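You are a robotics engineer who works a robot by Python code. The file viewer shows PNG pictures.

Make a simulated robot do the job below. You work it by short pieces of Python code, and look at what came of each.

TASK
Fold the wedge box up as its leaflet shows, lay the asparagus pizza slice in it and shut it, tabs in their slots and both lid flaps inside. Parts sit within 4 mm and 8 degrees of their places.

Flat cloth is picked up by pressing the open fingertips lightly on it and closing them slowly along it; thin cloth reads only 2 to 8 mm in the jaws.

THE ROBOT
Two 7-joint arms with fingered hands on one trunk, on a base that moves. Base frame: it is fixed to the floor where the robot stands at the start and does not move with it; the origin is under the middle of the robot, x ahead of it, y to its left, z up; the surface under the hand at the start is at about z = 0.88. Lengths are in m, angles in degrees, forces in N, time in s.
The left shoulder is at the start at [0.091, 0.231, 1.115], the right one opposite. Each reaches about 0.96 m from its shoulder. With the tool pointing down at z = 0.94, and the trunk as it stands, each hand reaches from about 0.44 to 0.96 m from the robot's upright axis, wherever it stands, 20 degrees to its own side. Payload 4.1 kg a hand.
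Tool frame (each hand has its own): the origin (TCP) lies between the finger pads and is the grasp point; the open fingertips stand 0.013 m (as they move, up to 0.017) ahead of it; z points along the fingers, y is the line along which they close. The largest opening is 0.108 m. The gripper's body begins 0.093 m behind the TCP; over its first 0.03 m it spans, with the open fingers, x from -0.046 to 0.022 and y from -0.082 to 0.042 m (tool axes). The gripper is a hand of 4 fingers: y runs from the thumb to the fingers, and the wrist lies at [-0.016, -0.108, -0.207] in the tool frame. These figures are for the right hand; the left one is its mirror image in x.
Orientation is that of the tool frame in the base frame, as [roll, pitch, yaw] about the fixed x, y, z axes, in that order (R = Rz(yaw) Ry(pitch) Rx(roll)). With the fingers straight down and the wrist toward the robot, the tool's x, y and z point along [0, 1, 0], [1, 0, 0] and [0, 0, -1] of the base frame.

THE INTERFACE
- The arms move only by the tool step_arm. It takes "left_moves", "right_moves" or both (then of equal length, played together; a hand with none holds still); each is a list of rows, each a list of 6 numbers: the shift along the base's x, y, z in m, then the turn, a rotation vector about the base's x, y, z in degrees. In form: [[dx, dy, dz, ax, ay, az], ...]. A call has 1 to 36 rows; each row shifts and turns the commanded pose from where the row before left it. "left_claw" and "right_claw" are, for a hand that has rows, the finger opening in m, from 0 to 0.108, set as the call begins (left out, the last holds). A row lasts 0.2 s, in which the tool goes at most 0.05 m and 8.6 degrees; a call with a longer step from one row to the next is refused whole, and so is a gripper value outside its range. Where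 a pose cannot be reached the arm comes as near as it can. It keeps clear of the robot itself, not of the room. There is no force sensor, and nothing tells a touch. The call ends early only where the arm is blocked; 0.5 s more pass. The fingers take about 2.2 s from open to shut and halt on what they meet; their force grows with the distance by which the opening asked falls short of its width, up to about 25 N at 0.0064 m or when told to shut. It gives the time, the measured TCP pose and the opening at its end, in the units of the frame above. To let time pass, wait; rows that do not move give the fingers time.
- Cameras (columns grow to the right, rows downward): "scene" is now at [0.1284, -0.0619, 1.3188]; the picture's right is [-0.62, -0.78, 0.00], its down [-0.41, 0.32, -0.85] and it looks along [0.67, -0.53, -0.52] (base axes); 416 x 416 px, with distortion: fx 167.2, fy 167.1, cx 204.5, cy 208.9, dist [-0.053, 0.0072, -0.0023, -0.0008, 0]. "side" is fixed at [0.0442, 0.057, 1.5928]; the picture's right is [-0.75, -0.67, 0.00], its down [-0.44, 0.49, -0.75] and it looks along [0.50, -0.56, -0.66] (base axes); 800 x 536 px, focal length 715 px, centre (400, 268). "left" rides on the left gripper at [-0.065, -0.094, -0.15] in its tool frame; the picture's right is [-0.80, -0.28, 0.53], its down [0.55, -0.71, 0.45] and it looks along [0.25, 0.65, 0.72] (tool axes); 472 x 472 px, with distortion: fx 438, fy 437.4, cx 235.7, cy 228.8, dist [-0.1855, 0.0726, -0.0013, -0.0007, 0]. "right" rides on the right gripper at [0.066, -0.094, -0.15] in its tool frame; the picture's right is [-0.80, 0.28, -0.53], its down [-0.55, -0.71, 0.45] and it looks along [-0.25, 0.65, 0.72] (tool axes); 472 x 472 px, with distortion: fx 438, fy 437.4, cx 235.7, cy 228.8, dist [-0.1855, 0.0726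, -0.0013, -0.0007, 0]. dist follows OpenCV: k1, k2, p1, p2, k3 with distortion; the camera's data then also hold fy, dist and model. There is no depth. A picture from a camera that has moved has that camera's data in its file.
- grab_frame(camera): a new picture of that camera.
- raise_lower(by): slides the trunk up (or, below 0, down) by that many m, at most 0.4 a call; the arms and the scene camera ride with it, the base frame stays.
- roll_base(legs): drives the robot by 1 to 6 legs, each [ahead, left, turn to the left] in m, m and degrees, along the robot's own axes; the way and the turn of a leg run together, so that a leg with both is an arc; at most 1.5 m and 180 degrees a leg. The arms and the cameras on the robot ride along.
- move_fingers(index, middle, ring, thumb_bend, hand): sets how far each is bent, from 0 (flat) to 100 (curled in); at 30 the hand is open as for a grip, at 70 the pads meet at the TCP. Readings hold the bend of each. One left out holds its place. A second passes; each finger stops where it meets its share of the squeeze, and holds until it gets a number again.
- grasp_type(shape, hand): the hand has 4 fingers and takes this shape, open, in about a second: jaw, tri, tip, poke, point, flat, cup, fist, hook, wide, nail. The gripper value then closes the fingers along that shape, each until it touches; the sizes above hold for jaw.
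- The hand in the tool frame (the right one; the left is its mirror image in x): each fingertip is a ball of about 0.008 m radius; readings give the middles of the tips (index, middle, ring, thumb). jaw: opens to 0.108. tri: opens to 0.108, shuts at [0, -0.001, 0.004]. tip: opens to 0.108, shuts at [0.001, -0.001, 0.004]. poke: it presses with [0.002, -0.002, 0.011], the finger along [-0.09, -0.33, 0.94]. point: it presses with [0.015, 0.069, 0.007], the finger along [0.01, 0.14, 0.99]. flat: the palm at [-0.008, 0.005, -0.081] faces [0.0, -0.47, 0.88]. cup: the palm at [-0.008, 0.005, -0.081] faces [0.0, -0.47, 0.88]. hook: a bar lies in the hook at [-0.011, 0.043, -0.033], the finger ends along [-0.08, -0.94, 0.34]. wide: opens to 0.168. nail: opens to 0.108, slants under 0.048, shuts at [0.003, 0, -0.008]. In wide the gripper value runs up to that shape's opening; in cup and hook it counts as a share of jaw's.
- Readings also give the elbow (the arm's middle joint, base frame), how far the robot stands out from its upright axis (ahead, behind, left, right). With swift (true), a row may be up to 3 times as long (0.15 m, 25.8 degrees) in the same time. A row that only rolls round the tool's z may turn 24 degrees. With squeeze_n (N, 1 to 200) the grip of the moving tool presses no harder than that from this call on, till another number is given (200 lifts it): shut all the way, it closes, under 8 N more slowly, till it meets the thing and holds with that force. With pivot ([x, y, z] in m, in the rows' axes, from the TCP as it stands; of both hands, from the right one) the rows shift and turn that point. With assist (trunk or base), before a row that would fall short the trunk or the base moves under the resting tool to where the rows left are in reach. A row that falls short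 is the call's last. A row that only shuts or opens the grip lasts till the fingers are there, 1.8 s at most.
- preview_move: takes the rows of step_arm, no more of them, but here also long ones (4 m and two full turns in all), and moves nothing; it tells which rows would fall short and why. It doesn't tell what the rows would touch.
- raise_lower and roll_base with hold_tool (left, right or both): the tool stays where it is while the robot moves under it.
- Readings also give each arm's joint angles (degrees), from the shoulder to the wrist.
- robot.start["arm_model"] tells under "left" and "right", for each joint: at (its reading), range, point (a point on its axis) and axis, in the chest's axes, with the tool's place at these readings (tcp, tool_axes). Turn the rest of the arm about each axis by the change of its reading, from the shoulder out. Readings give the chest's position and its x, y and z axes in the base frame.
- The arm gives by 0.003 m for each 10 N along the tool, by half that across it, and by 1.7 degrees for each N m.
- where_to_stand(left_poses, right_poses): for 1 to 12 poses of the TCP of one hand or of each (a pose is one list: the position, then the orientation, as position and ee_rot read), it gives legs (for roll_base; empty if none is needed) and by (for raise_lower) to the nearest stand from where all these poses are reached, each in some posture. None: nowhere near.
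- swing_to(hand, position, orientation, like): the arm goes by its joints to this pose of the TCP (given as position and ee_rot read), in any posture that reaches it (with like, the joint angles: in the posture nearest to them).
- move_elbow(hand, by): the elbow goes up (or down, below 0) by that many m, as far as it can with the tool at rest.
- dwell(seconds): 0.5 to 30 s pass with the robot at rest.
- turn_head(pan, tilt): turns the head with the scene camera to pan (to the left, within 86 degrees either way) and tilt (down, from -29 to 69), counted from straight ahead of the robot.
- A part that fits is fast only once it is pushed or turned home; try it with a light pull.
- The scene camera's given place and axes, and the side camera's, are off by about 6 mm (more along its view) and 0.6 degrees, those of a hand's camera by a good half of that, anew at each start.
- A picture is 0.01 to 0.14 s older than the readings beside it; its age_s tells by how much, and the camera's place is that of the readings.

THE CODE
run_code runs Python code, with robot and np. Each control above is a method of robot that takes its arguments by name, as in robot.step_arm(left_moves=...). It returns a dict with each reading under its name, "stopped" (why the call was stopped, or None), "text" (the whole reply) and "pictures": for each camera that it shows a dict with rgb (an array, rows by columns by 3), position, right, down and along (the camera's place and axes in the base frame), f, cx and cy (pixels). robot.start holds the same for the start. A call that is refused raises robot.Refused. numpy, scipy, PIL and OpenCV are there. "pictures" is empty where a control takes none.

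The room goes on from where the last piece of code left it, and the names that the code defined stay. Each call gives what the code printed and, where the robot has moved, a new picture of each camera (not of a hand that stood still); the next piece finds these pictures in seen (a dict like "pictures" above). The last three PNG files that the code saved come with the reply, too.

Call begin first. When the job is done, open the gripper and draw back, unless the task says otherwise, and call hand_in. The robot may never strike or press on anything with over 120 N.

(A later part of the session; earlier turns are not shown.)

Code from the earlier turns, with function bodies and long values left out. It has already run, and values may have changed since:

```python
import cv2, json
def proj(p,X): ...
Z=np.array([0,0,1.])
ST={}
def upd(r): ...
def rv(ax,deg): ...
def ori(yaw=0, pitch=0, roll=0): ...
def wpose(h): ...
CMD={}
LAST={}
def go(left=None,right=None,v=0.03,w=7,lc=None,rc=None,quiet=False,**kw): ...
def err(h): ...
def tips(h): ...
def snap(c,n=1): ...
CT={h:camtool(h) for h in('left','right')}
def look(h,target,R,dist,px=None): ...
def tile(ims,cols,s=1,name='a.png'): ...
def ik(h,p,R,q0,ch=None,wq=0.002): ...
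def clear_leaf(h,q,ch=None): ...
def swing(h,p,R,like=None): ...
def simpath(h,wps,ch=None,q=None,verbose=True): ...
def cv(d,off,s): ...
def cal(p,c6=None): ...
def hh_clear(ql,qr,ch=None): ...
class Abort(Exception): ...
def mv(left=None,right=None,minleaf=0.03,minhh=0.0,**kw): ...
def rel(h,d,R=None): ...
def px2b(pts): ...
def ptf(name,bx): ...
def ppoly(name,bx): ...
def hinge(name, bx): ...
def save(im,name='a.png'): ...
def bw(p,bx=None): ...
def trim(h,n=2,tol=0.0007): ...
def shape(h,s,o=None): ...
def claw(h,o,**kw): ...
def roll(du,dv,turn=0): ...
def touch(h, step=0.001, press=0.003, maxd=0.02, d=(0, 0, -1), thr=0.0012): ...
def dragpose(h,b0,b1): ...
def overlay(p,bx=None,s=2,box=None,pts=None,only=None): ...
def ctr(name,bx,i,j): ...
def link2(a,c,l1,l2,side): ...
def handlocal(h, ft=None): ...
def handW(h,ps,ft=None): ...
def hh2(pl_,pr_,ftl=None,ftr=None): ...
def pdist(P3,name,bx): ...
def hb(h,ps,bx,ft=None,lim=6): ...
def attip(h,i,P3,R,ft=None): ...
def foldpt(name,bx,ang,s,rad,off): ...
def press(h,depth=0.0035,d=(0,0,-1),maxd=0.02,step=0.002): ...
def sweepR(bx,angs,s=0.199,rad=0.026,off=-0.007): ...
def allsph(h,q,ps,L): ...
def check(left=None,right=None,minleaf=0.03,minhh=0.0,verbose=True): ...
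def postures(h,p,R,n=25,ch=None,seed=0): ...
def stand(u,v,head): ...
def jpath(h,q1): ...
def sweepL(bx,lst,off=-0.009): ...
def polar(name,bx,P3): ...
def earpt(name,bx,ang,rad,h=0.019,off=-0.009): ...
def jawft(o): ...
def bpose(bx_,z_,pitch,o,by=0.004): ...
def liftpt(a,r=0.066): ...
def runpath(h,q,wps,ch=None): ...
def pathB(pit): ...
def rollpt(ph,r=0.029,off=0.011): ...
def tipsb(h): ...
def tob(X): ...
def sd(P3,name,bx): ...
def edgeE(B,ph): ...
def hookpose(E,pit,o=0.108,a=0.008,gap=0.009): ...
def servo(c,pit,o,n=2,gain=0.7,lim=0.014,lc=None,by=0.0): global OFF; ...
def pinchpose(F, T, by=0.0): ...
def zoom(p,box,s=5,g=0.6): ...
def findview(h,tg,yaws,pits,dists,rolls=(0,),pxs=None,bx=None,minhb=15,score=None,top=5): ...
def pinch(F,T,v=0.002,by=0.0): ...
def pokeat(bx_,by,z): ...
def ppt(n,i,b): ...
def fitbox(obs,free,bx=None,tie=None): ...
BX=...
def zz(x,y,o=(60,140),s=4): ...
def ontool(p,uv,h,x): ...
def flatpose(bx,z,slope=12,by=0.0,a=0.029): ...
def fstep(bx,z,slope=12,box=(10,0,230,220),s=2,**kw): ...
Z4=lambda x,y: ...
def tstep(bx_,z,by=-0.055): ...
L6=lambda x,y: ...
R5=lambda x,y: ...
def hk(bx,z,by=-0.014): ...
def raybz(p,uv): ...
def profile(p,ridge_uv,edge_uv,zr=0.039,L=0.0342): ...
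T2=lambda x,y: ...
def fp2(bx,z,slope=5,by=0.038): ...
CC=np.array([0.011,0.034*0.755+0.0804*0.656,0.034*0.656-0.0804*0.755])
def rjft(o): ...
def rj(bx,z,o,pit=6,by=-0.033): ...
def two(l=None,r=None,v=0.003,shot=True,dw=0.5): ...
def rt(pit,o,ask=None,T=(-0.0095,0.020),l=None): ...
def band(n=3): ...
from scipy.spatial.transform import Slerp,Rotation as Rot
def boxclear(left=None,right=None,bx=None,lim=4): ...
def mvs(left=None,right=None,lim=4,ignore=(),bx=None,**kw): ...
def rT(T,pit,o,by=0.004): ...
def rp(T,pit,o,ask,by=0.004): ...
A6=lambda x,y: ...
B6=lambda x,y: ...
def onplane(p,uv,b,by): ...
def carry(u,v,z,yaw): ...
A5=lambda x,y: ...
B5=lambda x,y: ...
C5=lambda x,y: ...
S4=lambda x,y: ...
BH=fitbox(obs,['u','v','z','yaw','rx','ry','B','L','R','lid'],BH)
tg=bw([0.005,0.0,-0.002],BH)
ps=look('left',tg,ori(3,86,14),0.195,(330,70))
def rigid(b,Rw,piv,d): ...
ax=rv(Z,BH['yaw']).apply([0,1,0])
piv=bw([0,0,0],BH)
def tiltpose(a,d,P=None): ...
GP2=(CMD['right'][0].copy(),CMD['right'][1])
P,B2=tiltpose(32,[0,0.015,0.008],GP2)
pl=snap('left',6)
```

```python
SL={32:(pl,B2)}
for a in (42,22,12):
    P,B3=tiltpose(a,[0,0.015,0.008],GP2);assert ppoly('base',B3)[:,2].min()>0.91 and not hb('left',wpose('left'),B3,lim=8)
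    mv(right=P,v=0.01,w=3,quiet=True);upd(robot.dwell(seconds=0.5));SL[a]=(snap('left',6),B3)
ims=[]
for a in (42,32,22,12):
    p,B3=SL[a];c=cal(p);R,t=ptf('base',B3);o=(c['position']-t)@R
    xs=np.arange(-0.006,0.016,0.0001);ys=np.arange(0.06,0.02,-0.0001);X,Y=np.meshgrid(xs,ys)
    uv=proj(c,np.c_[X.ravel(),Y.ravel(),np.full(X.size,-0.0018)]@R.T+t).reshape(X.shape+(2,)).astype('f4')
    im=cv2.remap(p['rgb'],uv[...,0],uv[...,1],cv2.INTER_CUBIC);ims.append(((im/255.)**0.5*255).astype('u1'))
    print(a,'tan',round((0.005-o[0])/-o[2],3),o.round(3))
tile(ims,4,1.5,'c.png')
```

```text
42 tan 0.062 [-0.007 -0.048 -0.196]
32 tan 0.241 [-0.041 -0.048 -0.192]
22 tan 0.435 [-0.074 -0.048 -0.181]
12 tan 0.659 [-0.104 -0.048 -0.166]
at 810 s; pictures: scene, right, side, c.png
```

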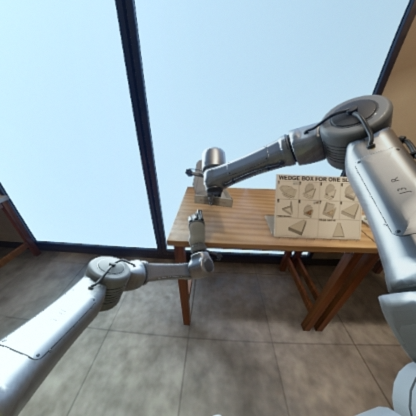

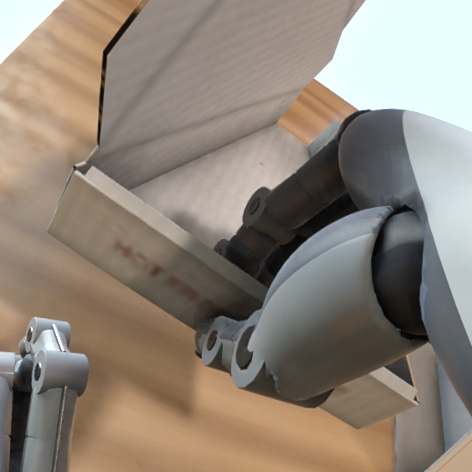

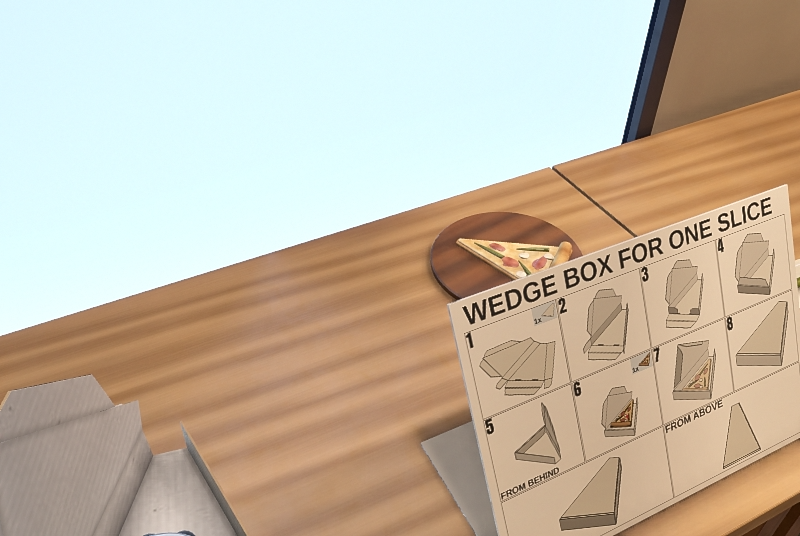

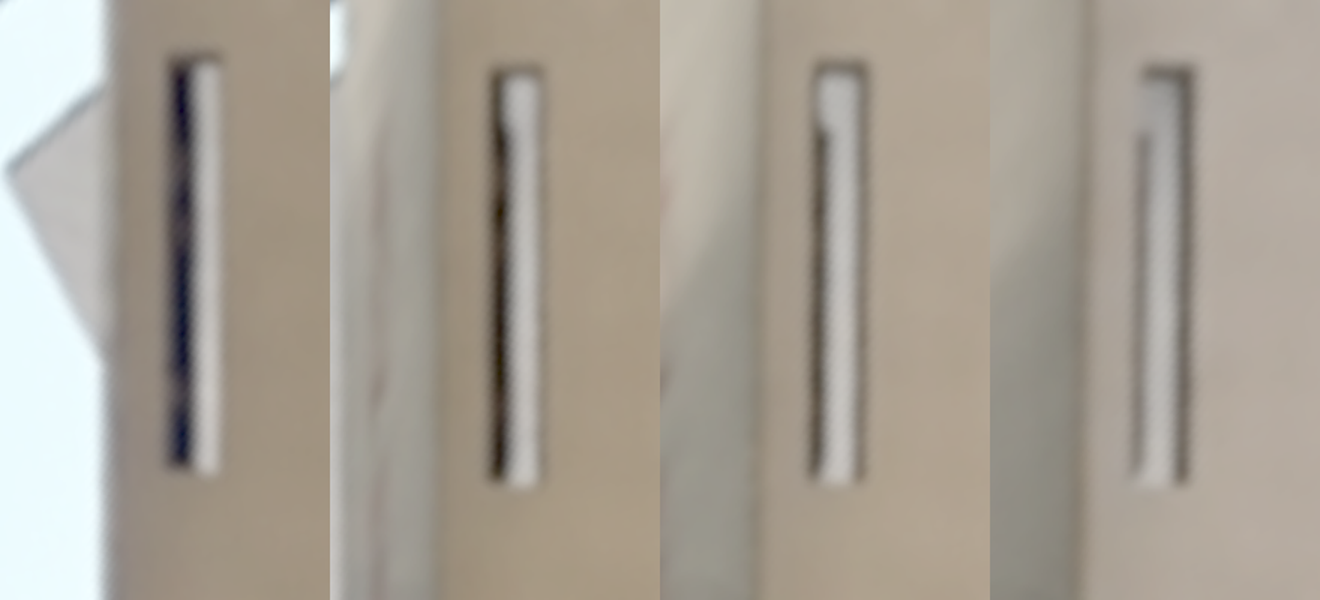

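```python
mvs(left=[rel('left',[-0.10,0.03,0.0]),(np.array([0.08,0.25,0.90]),ori(-10,40))],bx=SL[12][1],lim=8)
def place(u,v,z,yaw):
    R,t=ptf('base',BH);Rw=rv(Z,yaw)*Rot.from_matrix(R).inv();return np.array([u,v,z])+Rw.apply(GP2[0]-t),Rw*GP2[1]
mv(right=[place(0.262,0.125,1.0,-10),place(0.243,0.13,0.93,-8),place(0.243,0.13,0.890,-8)],v=0.012,w=3);trim('right')
go(right=place(0.243,0.13,0.8795,-8),v=0.003);print(tips('right').round(4))
BX.update(u=0.243,v=0.13,z=0.8795,yaw=-8,rx=0,ry=0,B=91,L=89,R=90,lid=-3)
pr=snap('right',2);save(overlay(pr,BX,2),'c.png')
```

```text
left at [0.0762 0.2504 0.9016] err mm [-3.8  0.4  1.6] deg [0.4 0.1 0.1] bend [75.0, 100.0, 100.0, 97.0] elb [-0.22  0.61  1.1 ] q [  70   46 -103  118  -25  -68  114]
right at [0.2458 0.1312 0.903 ] err mm [ 0.6 -1.  -1.3] deg [ 0.2  0.1 -0. ] bend [69.0, 69.0, 70.0, 69.0] elb [-0.01 -0.14  1.28] q [ 102   43 -123  102   46  -57  124]
right at [0.2452 0.1325 0.8956] err mm [0.1 0.3 1.8] deg [-0.4 -0.6  0.1] bend [69.0, 69.0, 70.0, 69.0] elb [-0.01 -0.13  1.28] q [ 101   42 -123  101   45  -57  125]
[[0.255  0.1393 0.8931]
 [0.2532 0.1224 0.8932]
 [0.2497 0.1052 0.8971]
 [0.2376 0.1351 0.8906]]
at 820 s; pictures: scene, right, left, side, c.png
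```

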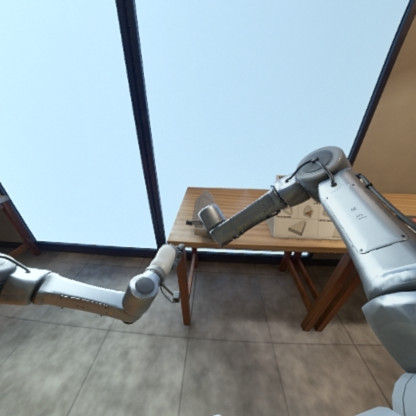

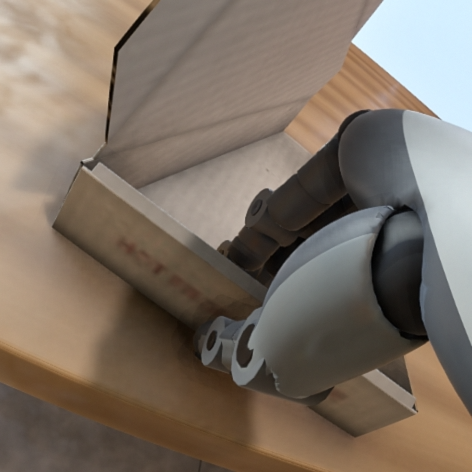

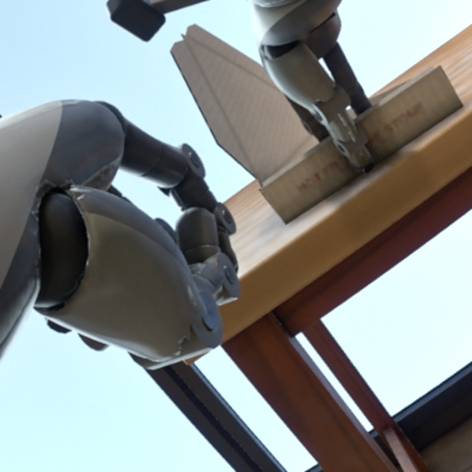

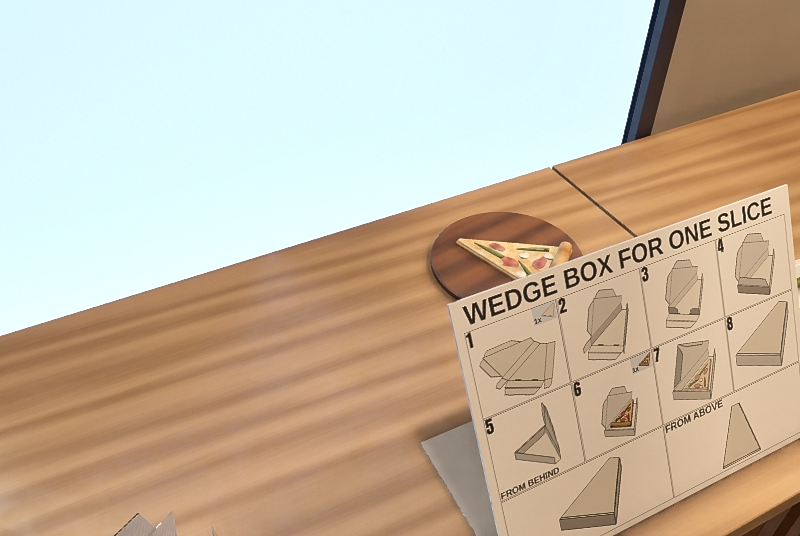

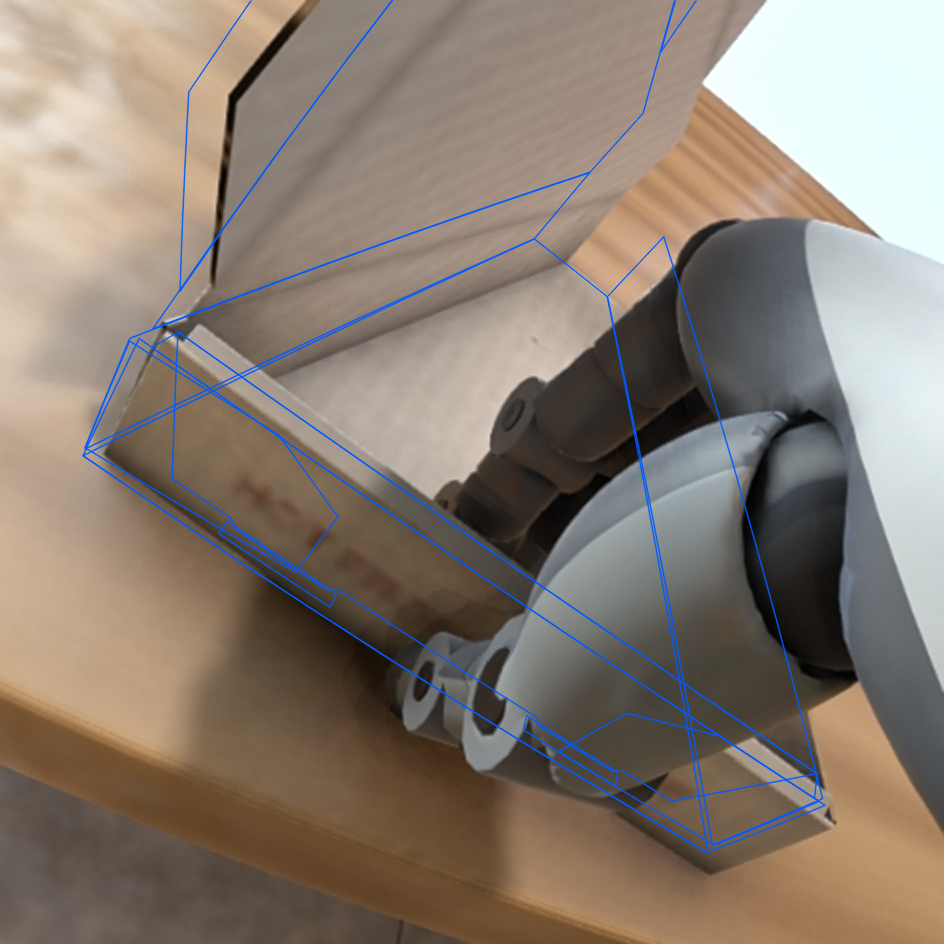

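```python
pr=snap('right',5)
tile([zoom(pr,(35,125,155,245),6,0.6),zoom(pr,(340,340,440,450),6,0.6)],2,1,'c.png')
```

```text
at 820 s; pictures: c.png
```

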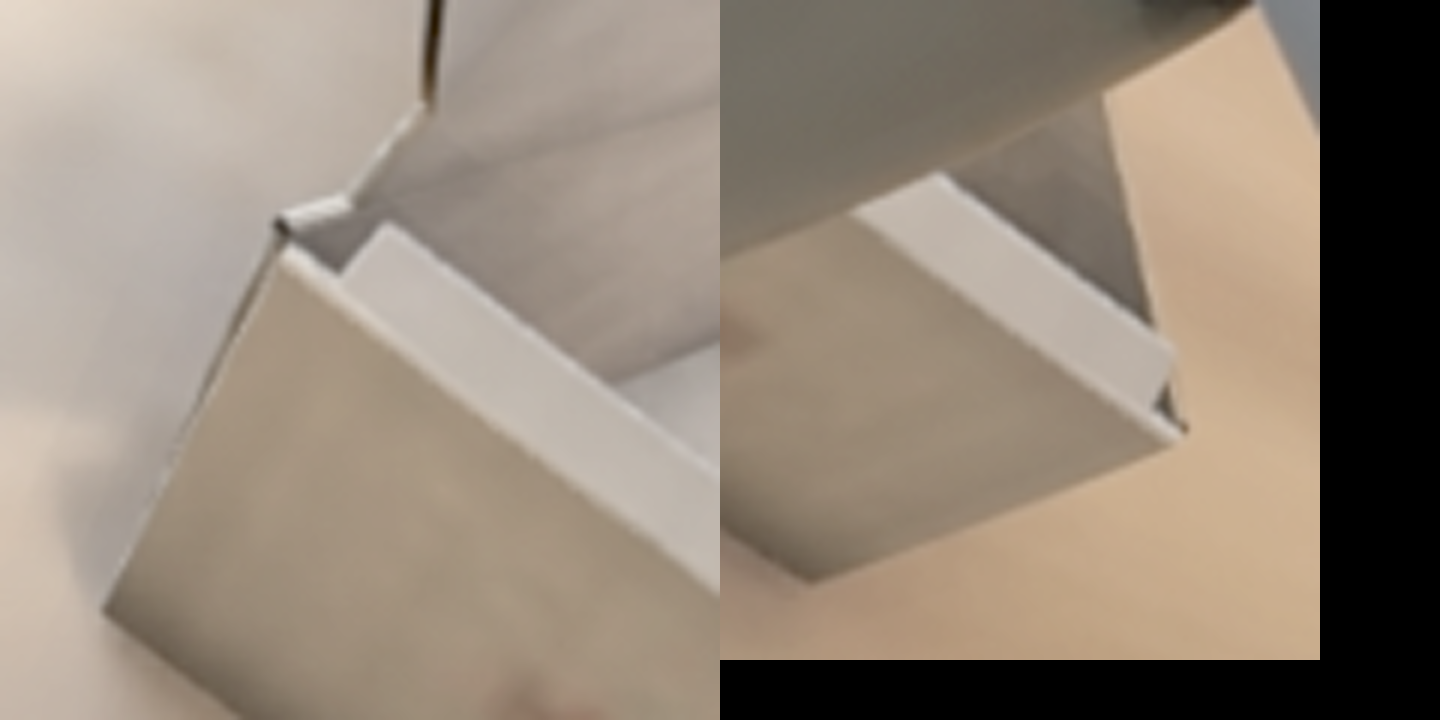

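```python
B6=lambda x,y:zz(x,y,(340,340),6)
obs=[(pr,'B','o3',A6(279,254)),(pr,'B','o0',A6(103,609)),(pr,'B','o2',B6(460,443)),(pr,'B','o1',B6(93,583)),(pr,'base',3,(283.5,131))]
b=fitbox(obs,['u','v','z','yaw','B'],BX);BX.update(b);BX['z']=0.8795
print(tipsb('right').round(4),ST['right_opening'])
go(right=rT((-0.0115,0.0115),8,0.018),rc=0.018,v=0.002,w=2,quiet=True);upd(robot.dwell(seconds=0.6))
go(right=rT((-0.0145,0.012),6,0.034),rc=0.034,v=0.003,w=2,quiet=True);upd(robot.dwell(seconds=0.6));print(tipsb('right').round(4))
go(right=[rT((-0.0145,0.045),6,0.034),rT((-0.0145,0.06),8,0.034,by=-0.0235)],v=0.008,quiet=True)
shape('left','flat');upd(robot.dwell(seconds=0.6))
pr=snap('right',3);pl=snap('left',3)
tile([overlay(pr,BX,1.4,only=['base','B','R','L']),overlay(pl,BX,1.4,only=['B','L','lid'])],2,1,'c.png')
```

```text
{'u': 0.2439, 'v': 0.1272, 'z': 0.8791, 'yaw': -11.2874, 'B': 91.8095} res [ 1.3 -0.1  0.5 -1.  -0.9  1.1  0.3  1.3 -2.5 -1.6]
[[ 0.0085  0.014   0.0136]
 [ 0.0101 -0.0029  0.0137]
 [ 0.01   -0.0204  0.0176]
 [-0.0077  0.0065  0.0111]] 0.0044
[[ 0.0349  0.0143  0.017 ]
 [ 0.0355 -0.0032  0.017 ]
 [ 0.0352 -0.0212  0.02  ]
 [-0.0149  0.004   0.013 ]]
at 827 s; pictures: scene, right, side, c.png
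```

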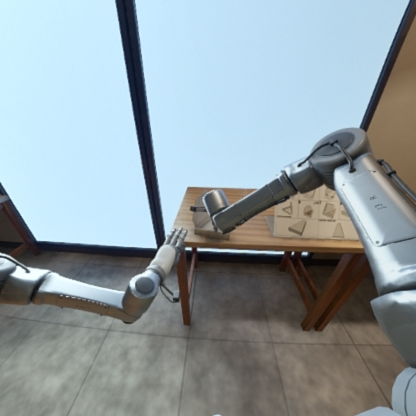

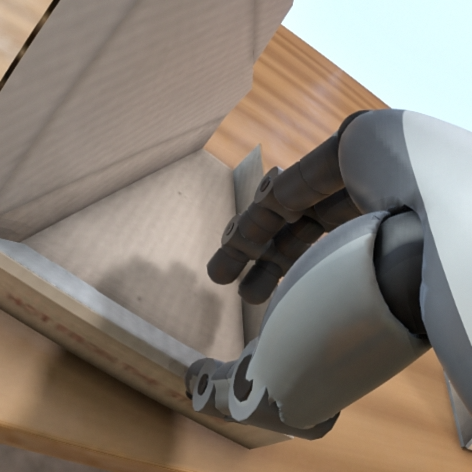

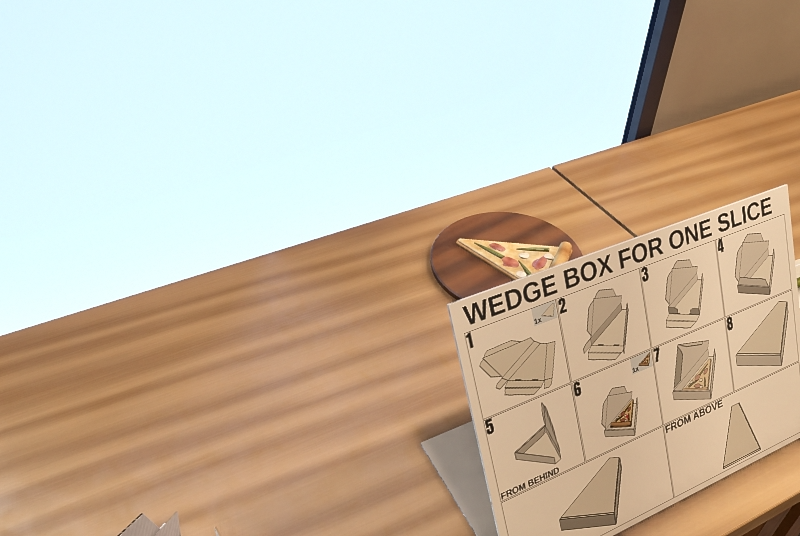

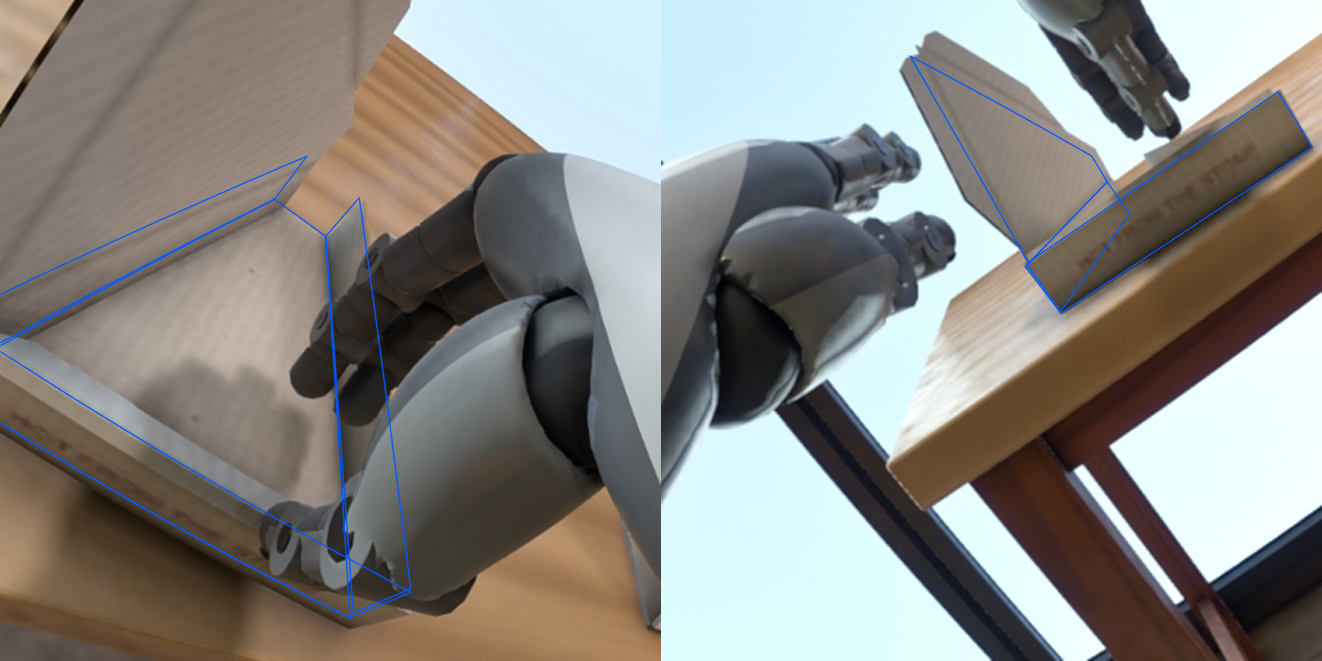

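```python
obs=[(pr,'base',3,(204,149)),(pr,'B','o1',(250,449)),(pr,'R',1,(260,143)),(pl,'B','o1',(465,104)),(pl,'B','o0',(286,223)),(pl,'B','o2',(442,65))]
b=fitbox(obs,['u','v','yaw','B'],BX);BX.update(b);BX.update(s=52,I=88,lid=0)
BYT=-0.0235
mvs(left=[fp2(-0.06,0.075,5,0.05),fp2(-0.02,0.062),fp2(0.0,0.05)],lim=2,minhh=0.002);trim('left')
claw('right',0.028)
go(right=rT((-0.0135,0.035),9,0.028,BYT),v=0.008,quiet=True);trim('right')
go(right=rT((-0.0135,0.009),9,0.028,BYT),v=0.004,quiet=True)
rp((-0.0105,0.009),10,0.020,0.020,BYT);rp((-0.010,0.009),10,0.0145,0.014,BYT);rp((-0.010,0.009),10,0.010,0.008,BYT);rp((-0.0098,0.009),10,0.0065,0.002,BYT)
upd(robot.dwell(seconds=1.0));print(ST['right_opening'])
pl=snap('left',3);pr=snap('right',2);save(zoom(pl,(250,0,420,130),5,0.6),'c.png')
```

```text
{'u': 0.2436, 'v': 0.1265, 'yaw': -12.7916, 'B': 96.6897} res [-2.2 -2.9 -1.2 -0.7  2.   2.7  2.1 -0.1 -0.1 -0.8 -0.5 -0.5]
left at [0.2069 0.1629 0.8535] err mm [-2.8  1.   1.2] deg [ 0.5  0.2 -0. ] bend [0.0, 0.0, 0.0, 30.0] elb [-0.15  0.5   1.08] q [  74   26 -101   87  -16  -50  116]
pit 10 [[0.0202, 0.0141], [0.0215, 0.016], [0.0208, 0.018], [-0.0012, 0.0135]] o 0.0143 lag [ 0.7 -0.5  0.6]
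pit 10 [[0.0179, 0.015], [0.0192, 0.0156], [0.0177, 0.0183], [-0.0052, 0.013]] o 0.0148 lag [ 0.5 -0.7  0.6]
pit 10 [[0.0139, 0.0126], [0.0142, 0.0133], [0.0116, 0.0167], [-0.0042, 0.0119]] o 0.0088 lag [ 0.  -0.2 -0.3]
pit 10 [[0.0137, 0.0115], [0.0126, 0.0119], [0.0099, 0.0148], [-0.0033, 0.0104]] o 0.0061 lag [ 1.2 -1.2 -1.2]
0.0066
at 844 s; pictures: scene, right, left, side, c.png
```

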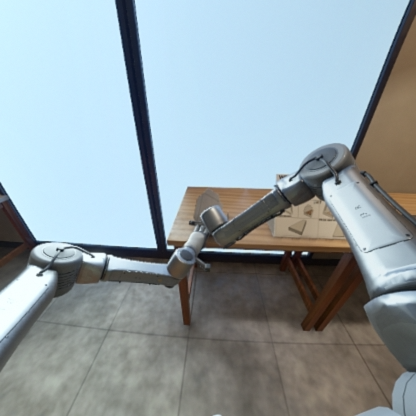

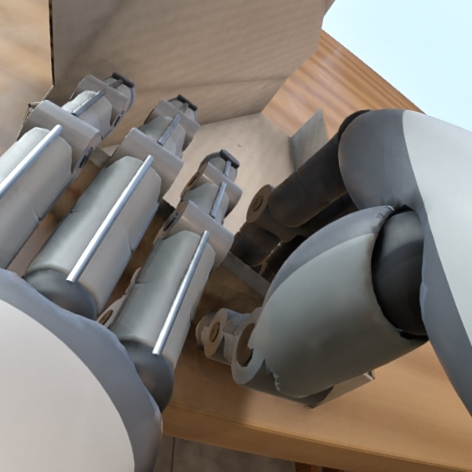

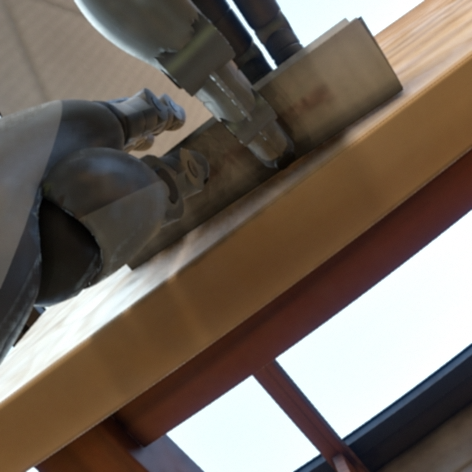

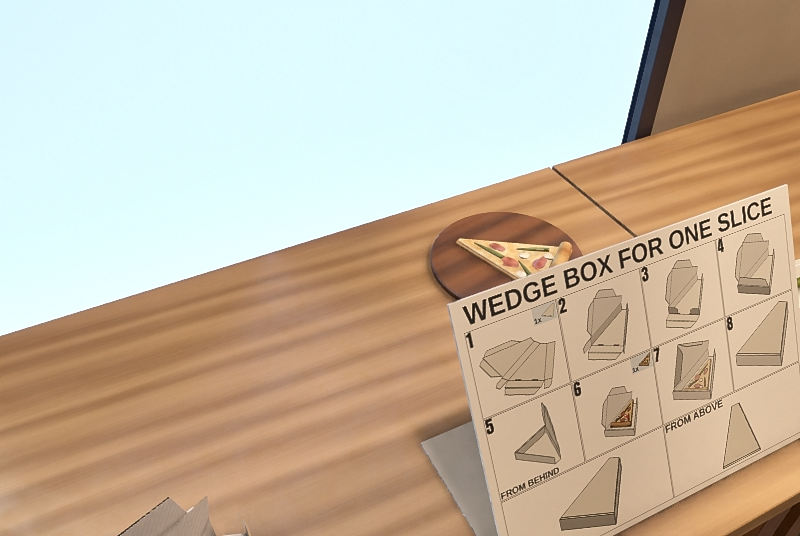

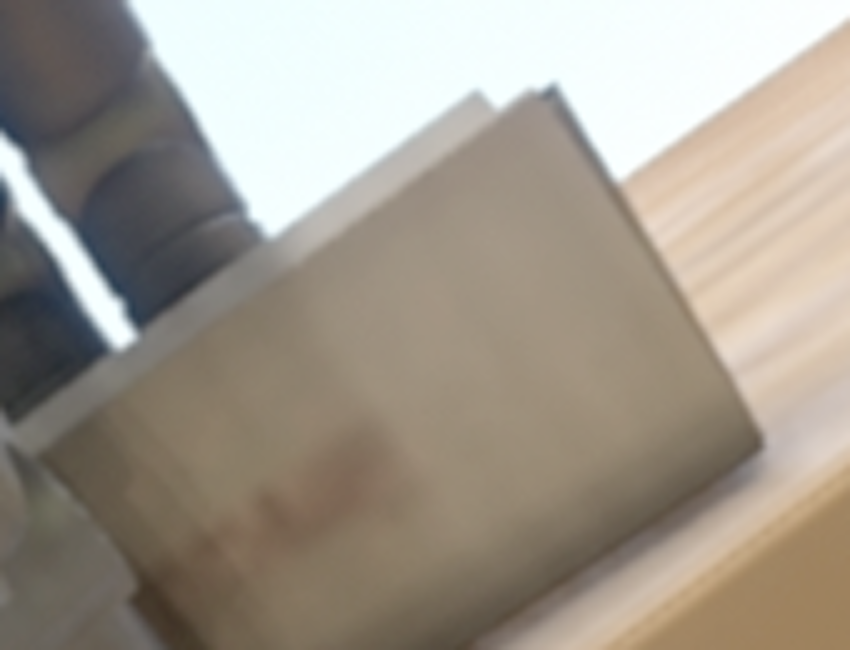

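```python
L5=lambda x,y:zz(x,y,(250,0),5)
obs=[(pr,'base',3,(262,112)),(pr,'B','o1',(312,408)),(pr,'R',1,(321,111)),(pr,'B','o2',(372,377)),(pl,'B','o1',L5(763,440)),(pl,'B','o0',(131,268)),(pl,'B','o2',L5(535,90))]
b=fitbox(obs,['u','v','z','yaw','ry','B'],BX)
def bandw(p,x0=305,x1=335):
    g=p['rgb'].astype(float);out=[]
    for x in range(x0,x1,2):
        col=g[:90,x];lum=col.mean(1);d=np.diff(lum);i=int(np.argmin(d))
        if i<1 or i>70: continue
        w=np.clip(-d[max(i-2,0):i+3],0,None);top=(w*np.arange(max(i-2,0),i+3)).sum()/w.sum()
        seg=d[i+4:i+16];j=int(np.argmin(seg));lo=max(j-1,0);w=np.clip(-seg[lo:j+2],0,None);bot=i+4+(w*np.arange(lo,lo+len(w))).sum()/w.sum();out.append(bot-top)
    return round(float(np.median(out)),2),round(float(np.std(out)),2)
print(bandw(pl,310,340))
tile([overlay(pr,b,1.4,only=['base','B','R','L']),overlay(pl,b,1.4,only=['B','L','lid'])],2,1,'c.png')
```

```text
{'u': 0.2505, 'v': 0.1262, 'z': 0.8815, 'yaw': -21.192, 'ry': -0.7865, 'B': 94.2184} res [-2.5 -1.2 -3.3 -0.3  1.7  0.7 -3.7 -0.7  1.4 -1.9 -1.4 -3.1  1.8 -2.7]
(8.74, 0.22)
at 844 s; pictures: c.png
```

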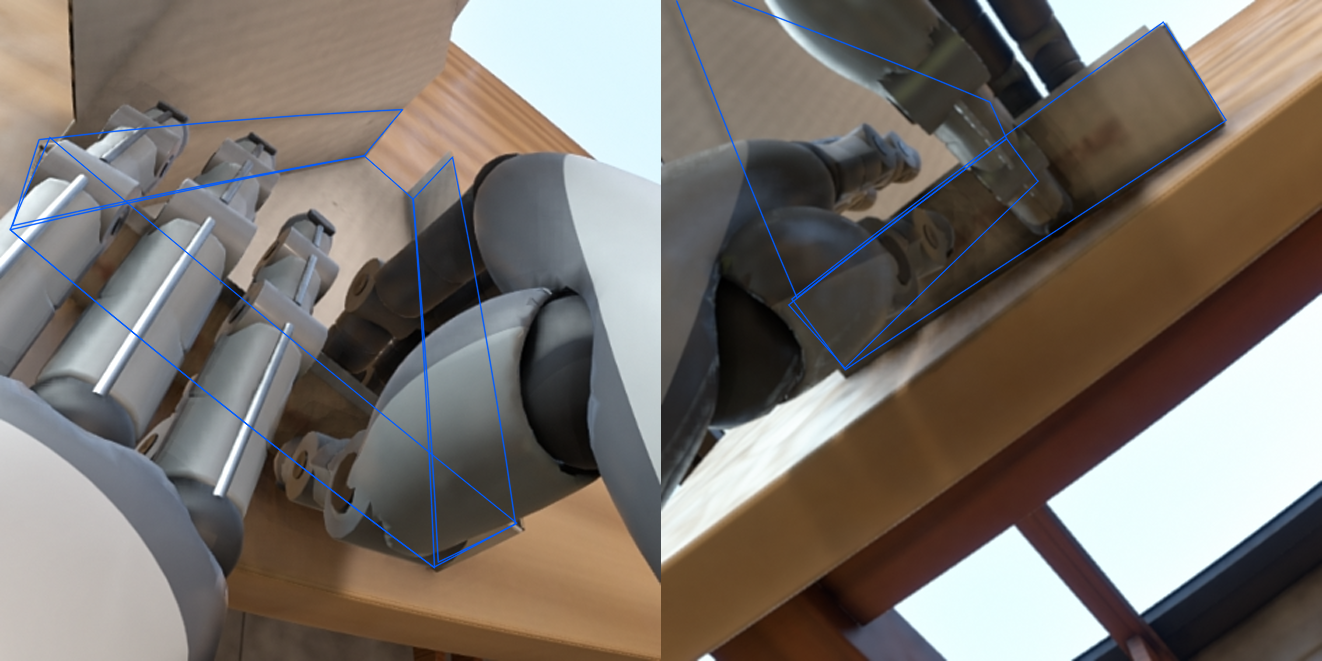

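```python
BX.update(b);BX.update(z=0.8795,ry=0,B=92,s=62,I=118)
print(tipsb('right').round(4),hh2(fp2(0.003,0.036),wpose('right')),hb('left',fp2(0.003,0.036),BX,lim=5))
def pressto(x,z,by=0.038,dw=0.7):
    go(left=fp2(x,z,5,by),v=0.002,w=2,quiet=True);upd(robot.dwell(seconds=dw));return rep()
def rep():
    p,R=wpose('left');q=snap('left',3);LAST['pl']=q
    print('L',tob(p+R.apply(CC)).round(4),'lag %.1f'%((p-CMD['left'][0])[2]*1000),'o',ST['right_opening'],'band',bandw(q,300,326));return zoom(q,(270,0,400,80),4,0.6)
mv(left=fp2(0.003,0.047),minhh=0.001,quiet=True);trim('left')
ims=[rep(),pressto(0.003,0.038),pressto(0.003,0.033),pressto(0.003,0.028)]
tile(ims,2,1,'c.png')
```

```text
[[ 0.0093 -0.016   0.0116]
 [ 0.0111 -0.0359  0.012 ]
 [ 0.0108 -0.0528  0.0149]
 [-0.0065 -0.0256  0.0105]] (12, 'f0d', 'f0m') {'eL': {'f2m': 0}, 'B': {'f0m': -2, 'f2m': -1, 'f1m': 2}, 'I': {'f0m': -4, 'f2m': -2, 'f0d': -1}}
L [0.0032 0.0382 0.0473] lag 0.5 o 0.0061 band (8.59, 0.45)
L [0.0022 0.0397 0.0366] lag -1.4 o 0.0054 band (8.23, 0.26)
L [0.0026 0.0384 0.0375] lag 4.2 o 0.006 band (8.11, 0.7)
L [0.0004 0.0385 0.0358] lag 7.0 o 0.006 band (7.99, 1.27)
at 851 s; pictures: scene, left, side, c.png
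```

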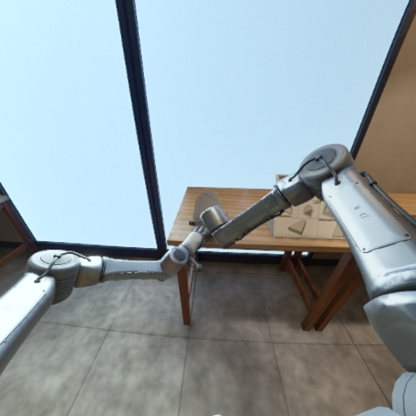

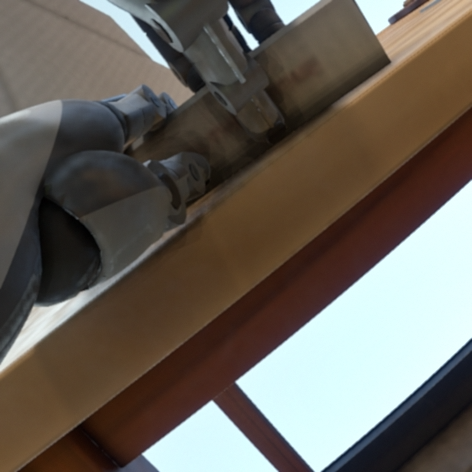

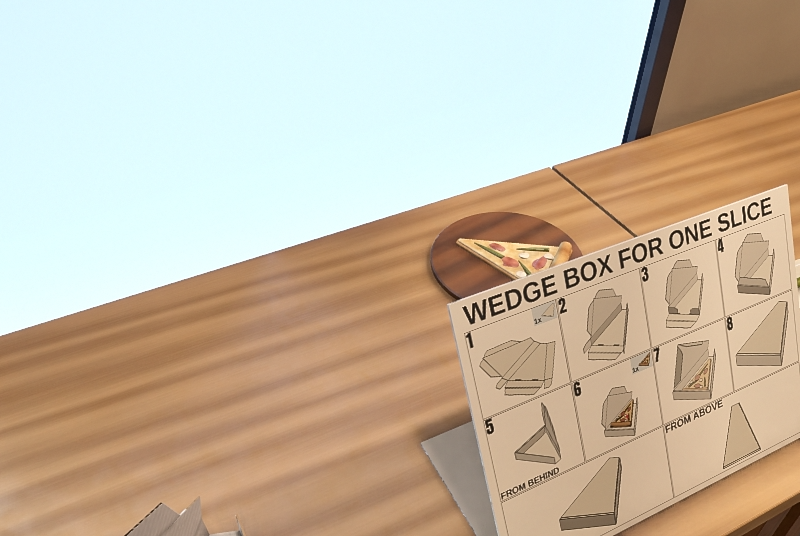

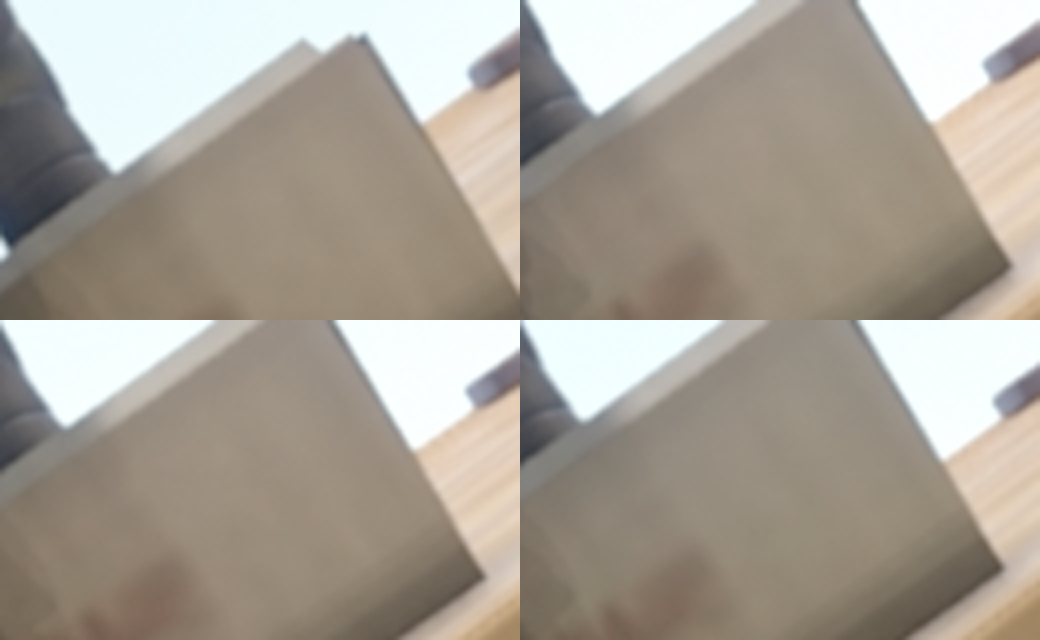

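```python
ims=[]
for ask in (0.0052,0.0084,0.0116):
    claw('right',ask);upd(robot.dwell(seconds=0.8));ims.append(rep());print(tipsb('right')[:,[0,2]].round(4).tolist())
tile(ims,2,1,'c.png')
```

```text
L [0.0014 0.0384 0.0372] lag 8.4 o 0.0063 band (7.93, 0.26)
[[0.0087, 0.0138], [0.0097, 0.0131], [0.0097, 0.0166], [-0.0093, 0.0117]]
L [0.0005 0.0381 0.0372] lag 8.5 o 0.0082 band (8.17, 1.25)
[[0.0109, 0.0138], [0.0105, 0.0136], [0.011, 0.0162], [-0.0103, 0.01]]
L [0.0015 0.037  0.0353] lag 6.6 o 0.0104 band (7.93, 2.47)
[[0.0113, 0.0143], [0.0139, 0.0151], [0.0166, 0.0192], [-0.0142, 0.0115]]
at 858 s; pictures: scene, right, side, c.png
```

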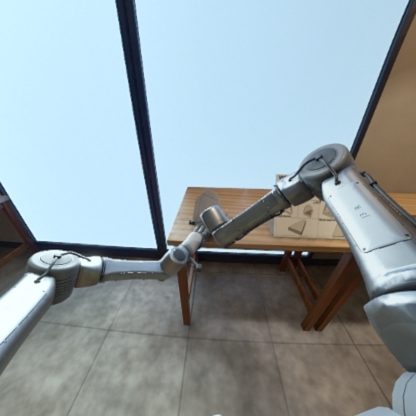

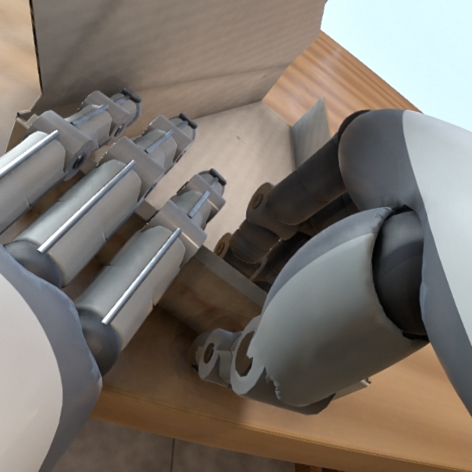

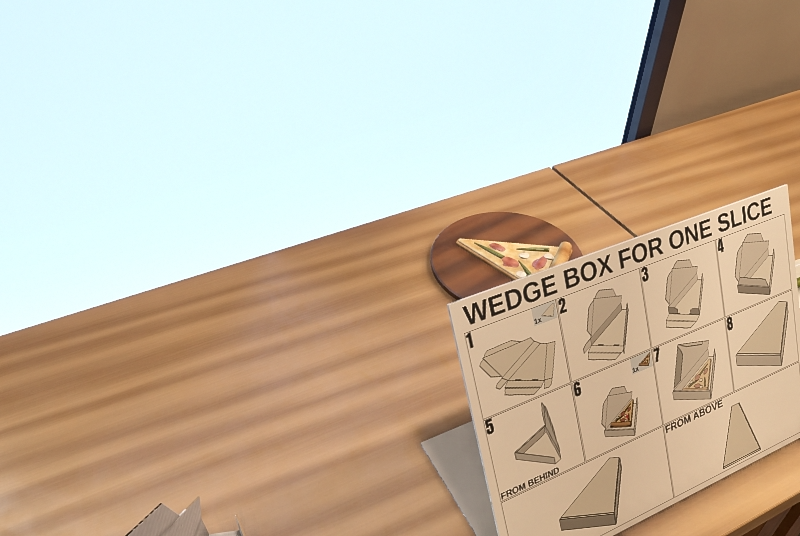

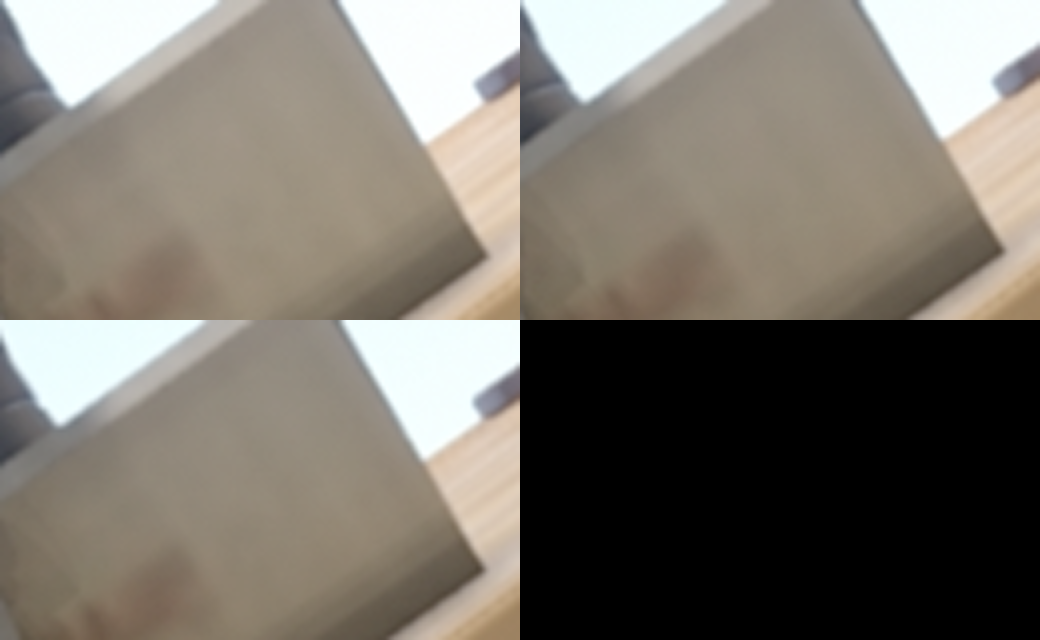

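```python
p0=wpose('right')[0];dx=bw([1,0,0])-bw([0,0,0])
go(right=(CMD['right'][0]+dx*0.002,CMD['right'][1]),rc=0.018,v=0.002,quiet=True);upd(robot.dwell(seconds=0.8));i1=rep()
go(right=(CMD['right'][0]+dx*0.005+[0,0,0.002],CMD['right'][1]),rc=0.032,v=0.002,quiet=True);upd(robot.dwell(seconds=0.8));i2=rep()
go(right=rel('right',[0,0,0.05]),v=0.008,quiet=True)
tg=bw([0.008,-0.06,0.02])
V=findview('right',tg,range(50,101,10),range(-10,31,10),(0.17,0.2),rolls=(-30,-15,0),pxs=[(127,220),(90,260),(100,150)],minhb=12,score=lambda c:-np.linalg.norm(tob(c)-[0.05,-0.16,0.13]),top=4)
pr=snap('right',3);tile([i1,i2],2,1,'c.png');save(overlay(pr,None,2),'d.png')
```

```text
L [0.0006 0.037  0.0358] lag 7.1 o 0.0197 band (8.04, 0.84)
L [0.0003 0.0374 0.0362] lag 7.4 o 0.0324 band (8.38, 1.2)
(np.float64(-0.04666586227210473), 90, 10, 0, 0.2, (127, 220), array([ 0.0522, -0.195 ,  0.1608]))
(np.float64(-0.04956609044783026), 100, 10, -15, 0.2, (100, 150), array([ 0.0695, -0.2027,  0.1459]))
(np.float64(-0.05761169364760894), 100, 0, -30, 0.2, (100, 150), array([ 0.0242, -0.2018,  0.1601]))
(np.float64(-0.0628158971449116), 100, 10, -30, 0.2, (100, 150), array([ 0.0358, -0.2209,  0.1354]))
at 864 s; pictures: scene, right, left, side, c.png, d.png
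```

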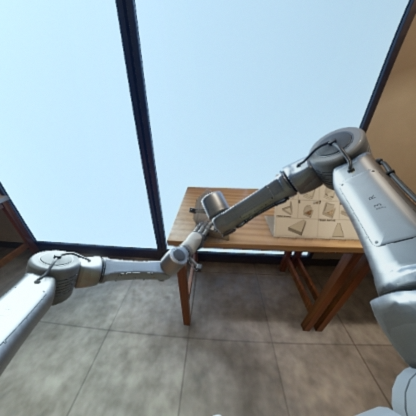

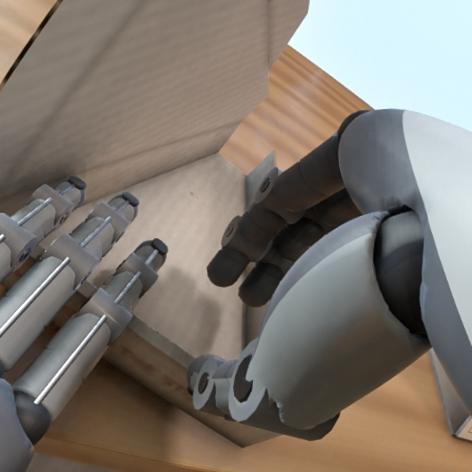

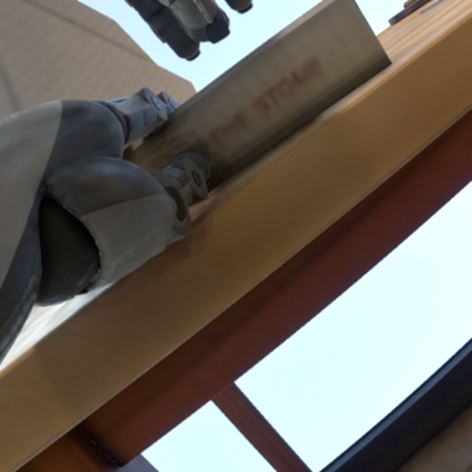

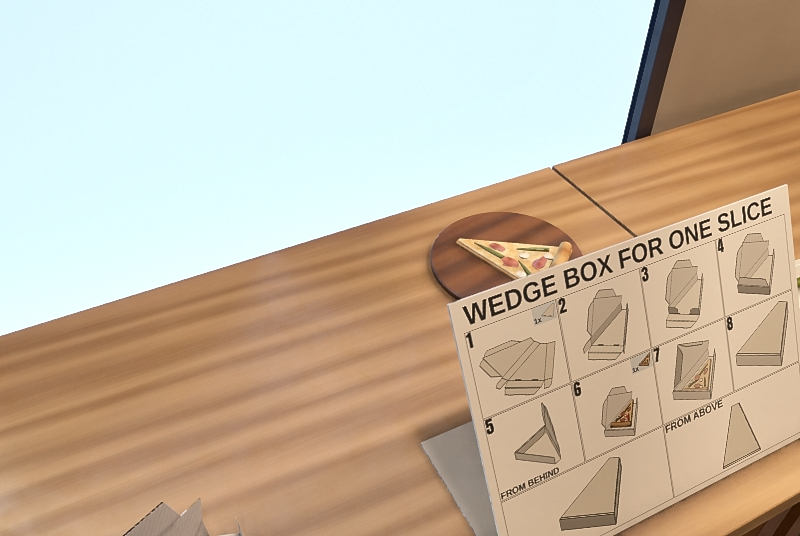

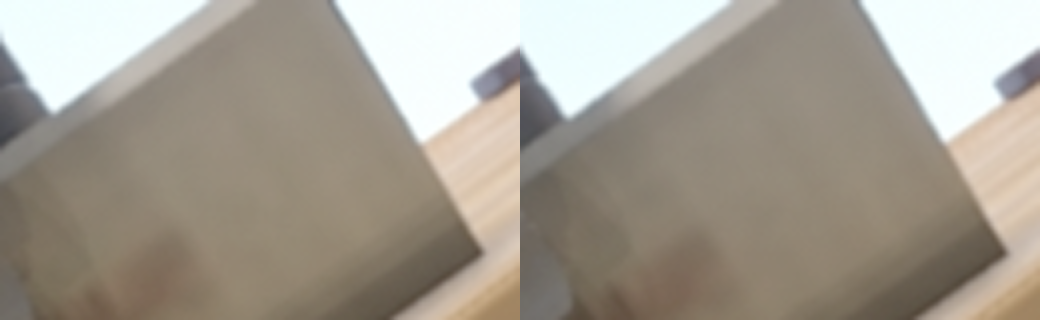

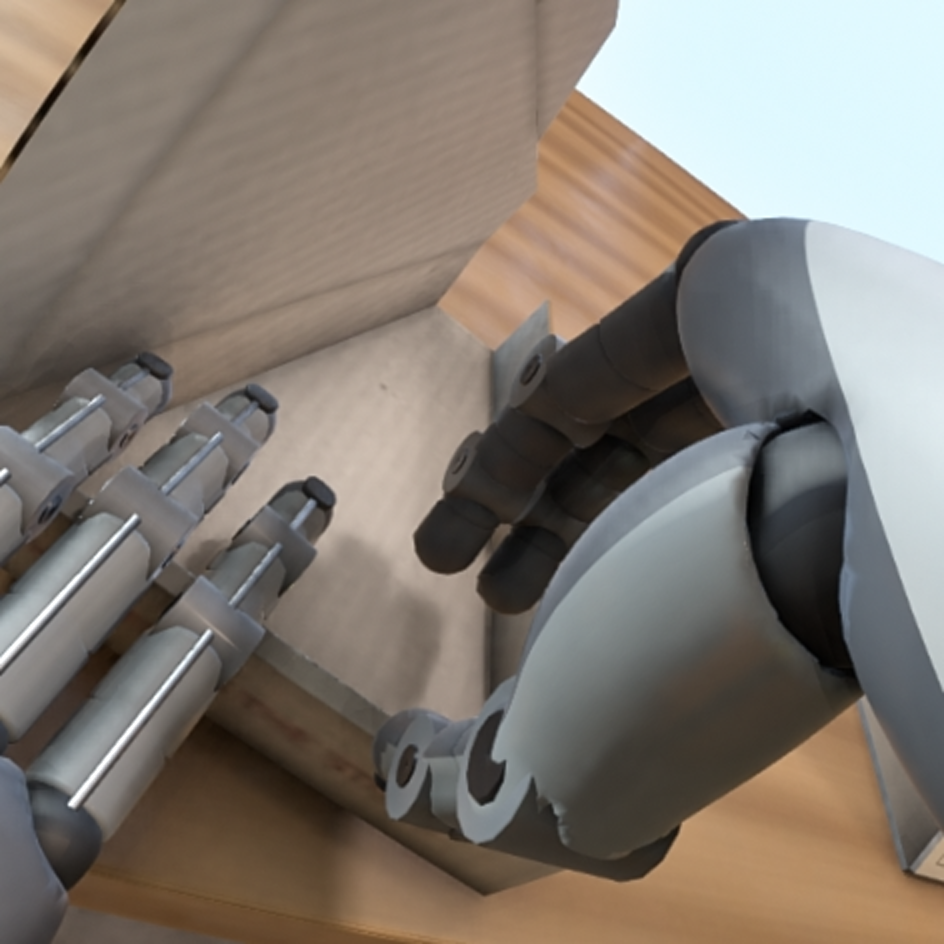

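```python
ps=V[0][7];BX.update(I=100)
mvs(right=[rel('right',[0.01,-0.05,0.05]),(ps[0]+[0,-0.01,0.05],ps[1]),ps],minhh=0.003,lim=5)
pr=snap('right',5);save(overlay(pr,None,2),'d.png');save(zoom(pr,(40,120,240,300),5,0.6),'c.png')
```

```text
right at [0.2951 0.0426 0.9078] err mm [ 1.7 -0.4 -0.1] deg [ 0.1 -0.3  0.2] bend [58.0, 58.0, 58.0, 57.0] elb [-0.01 -0.19  1.19] q [  86   47 -126   45   11   61   74]
at 869 s; pictures: scene, right, left, side, d.png, c.png
```

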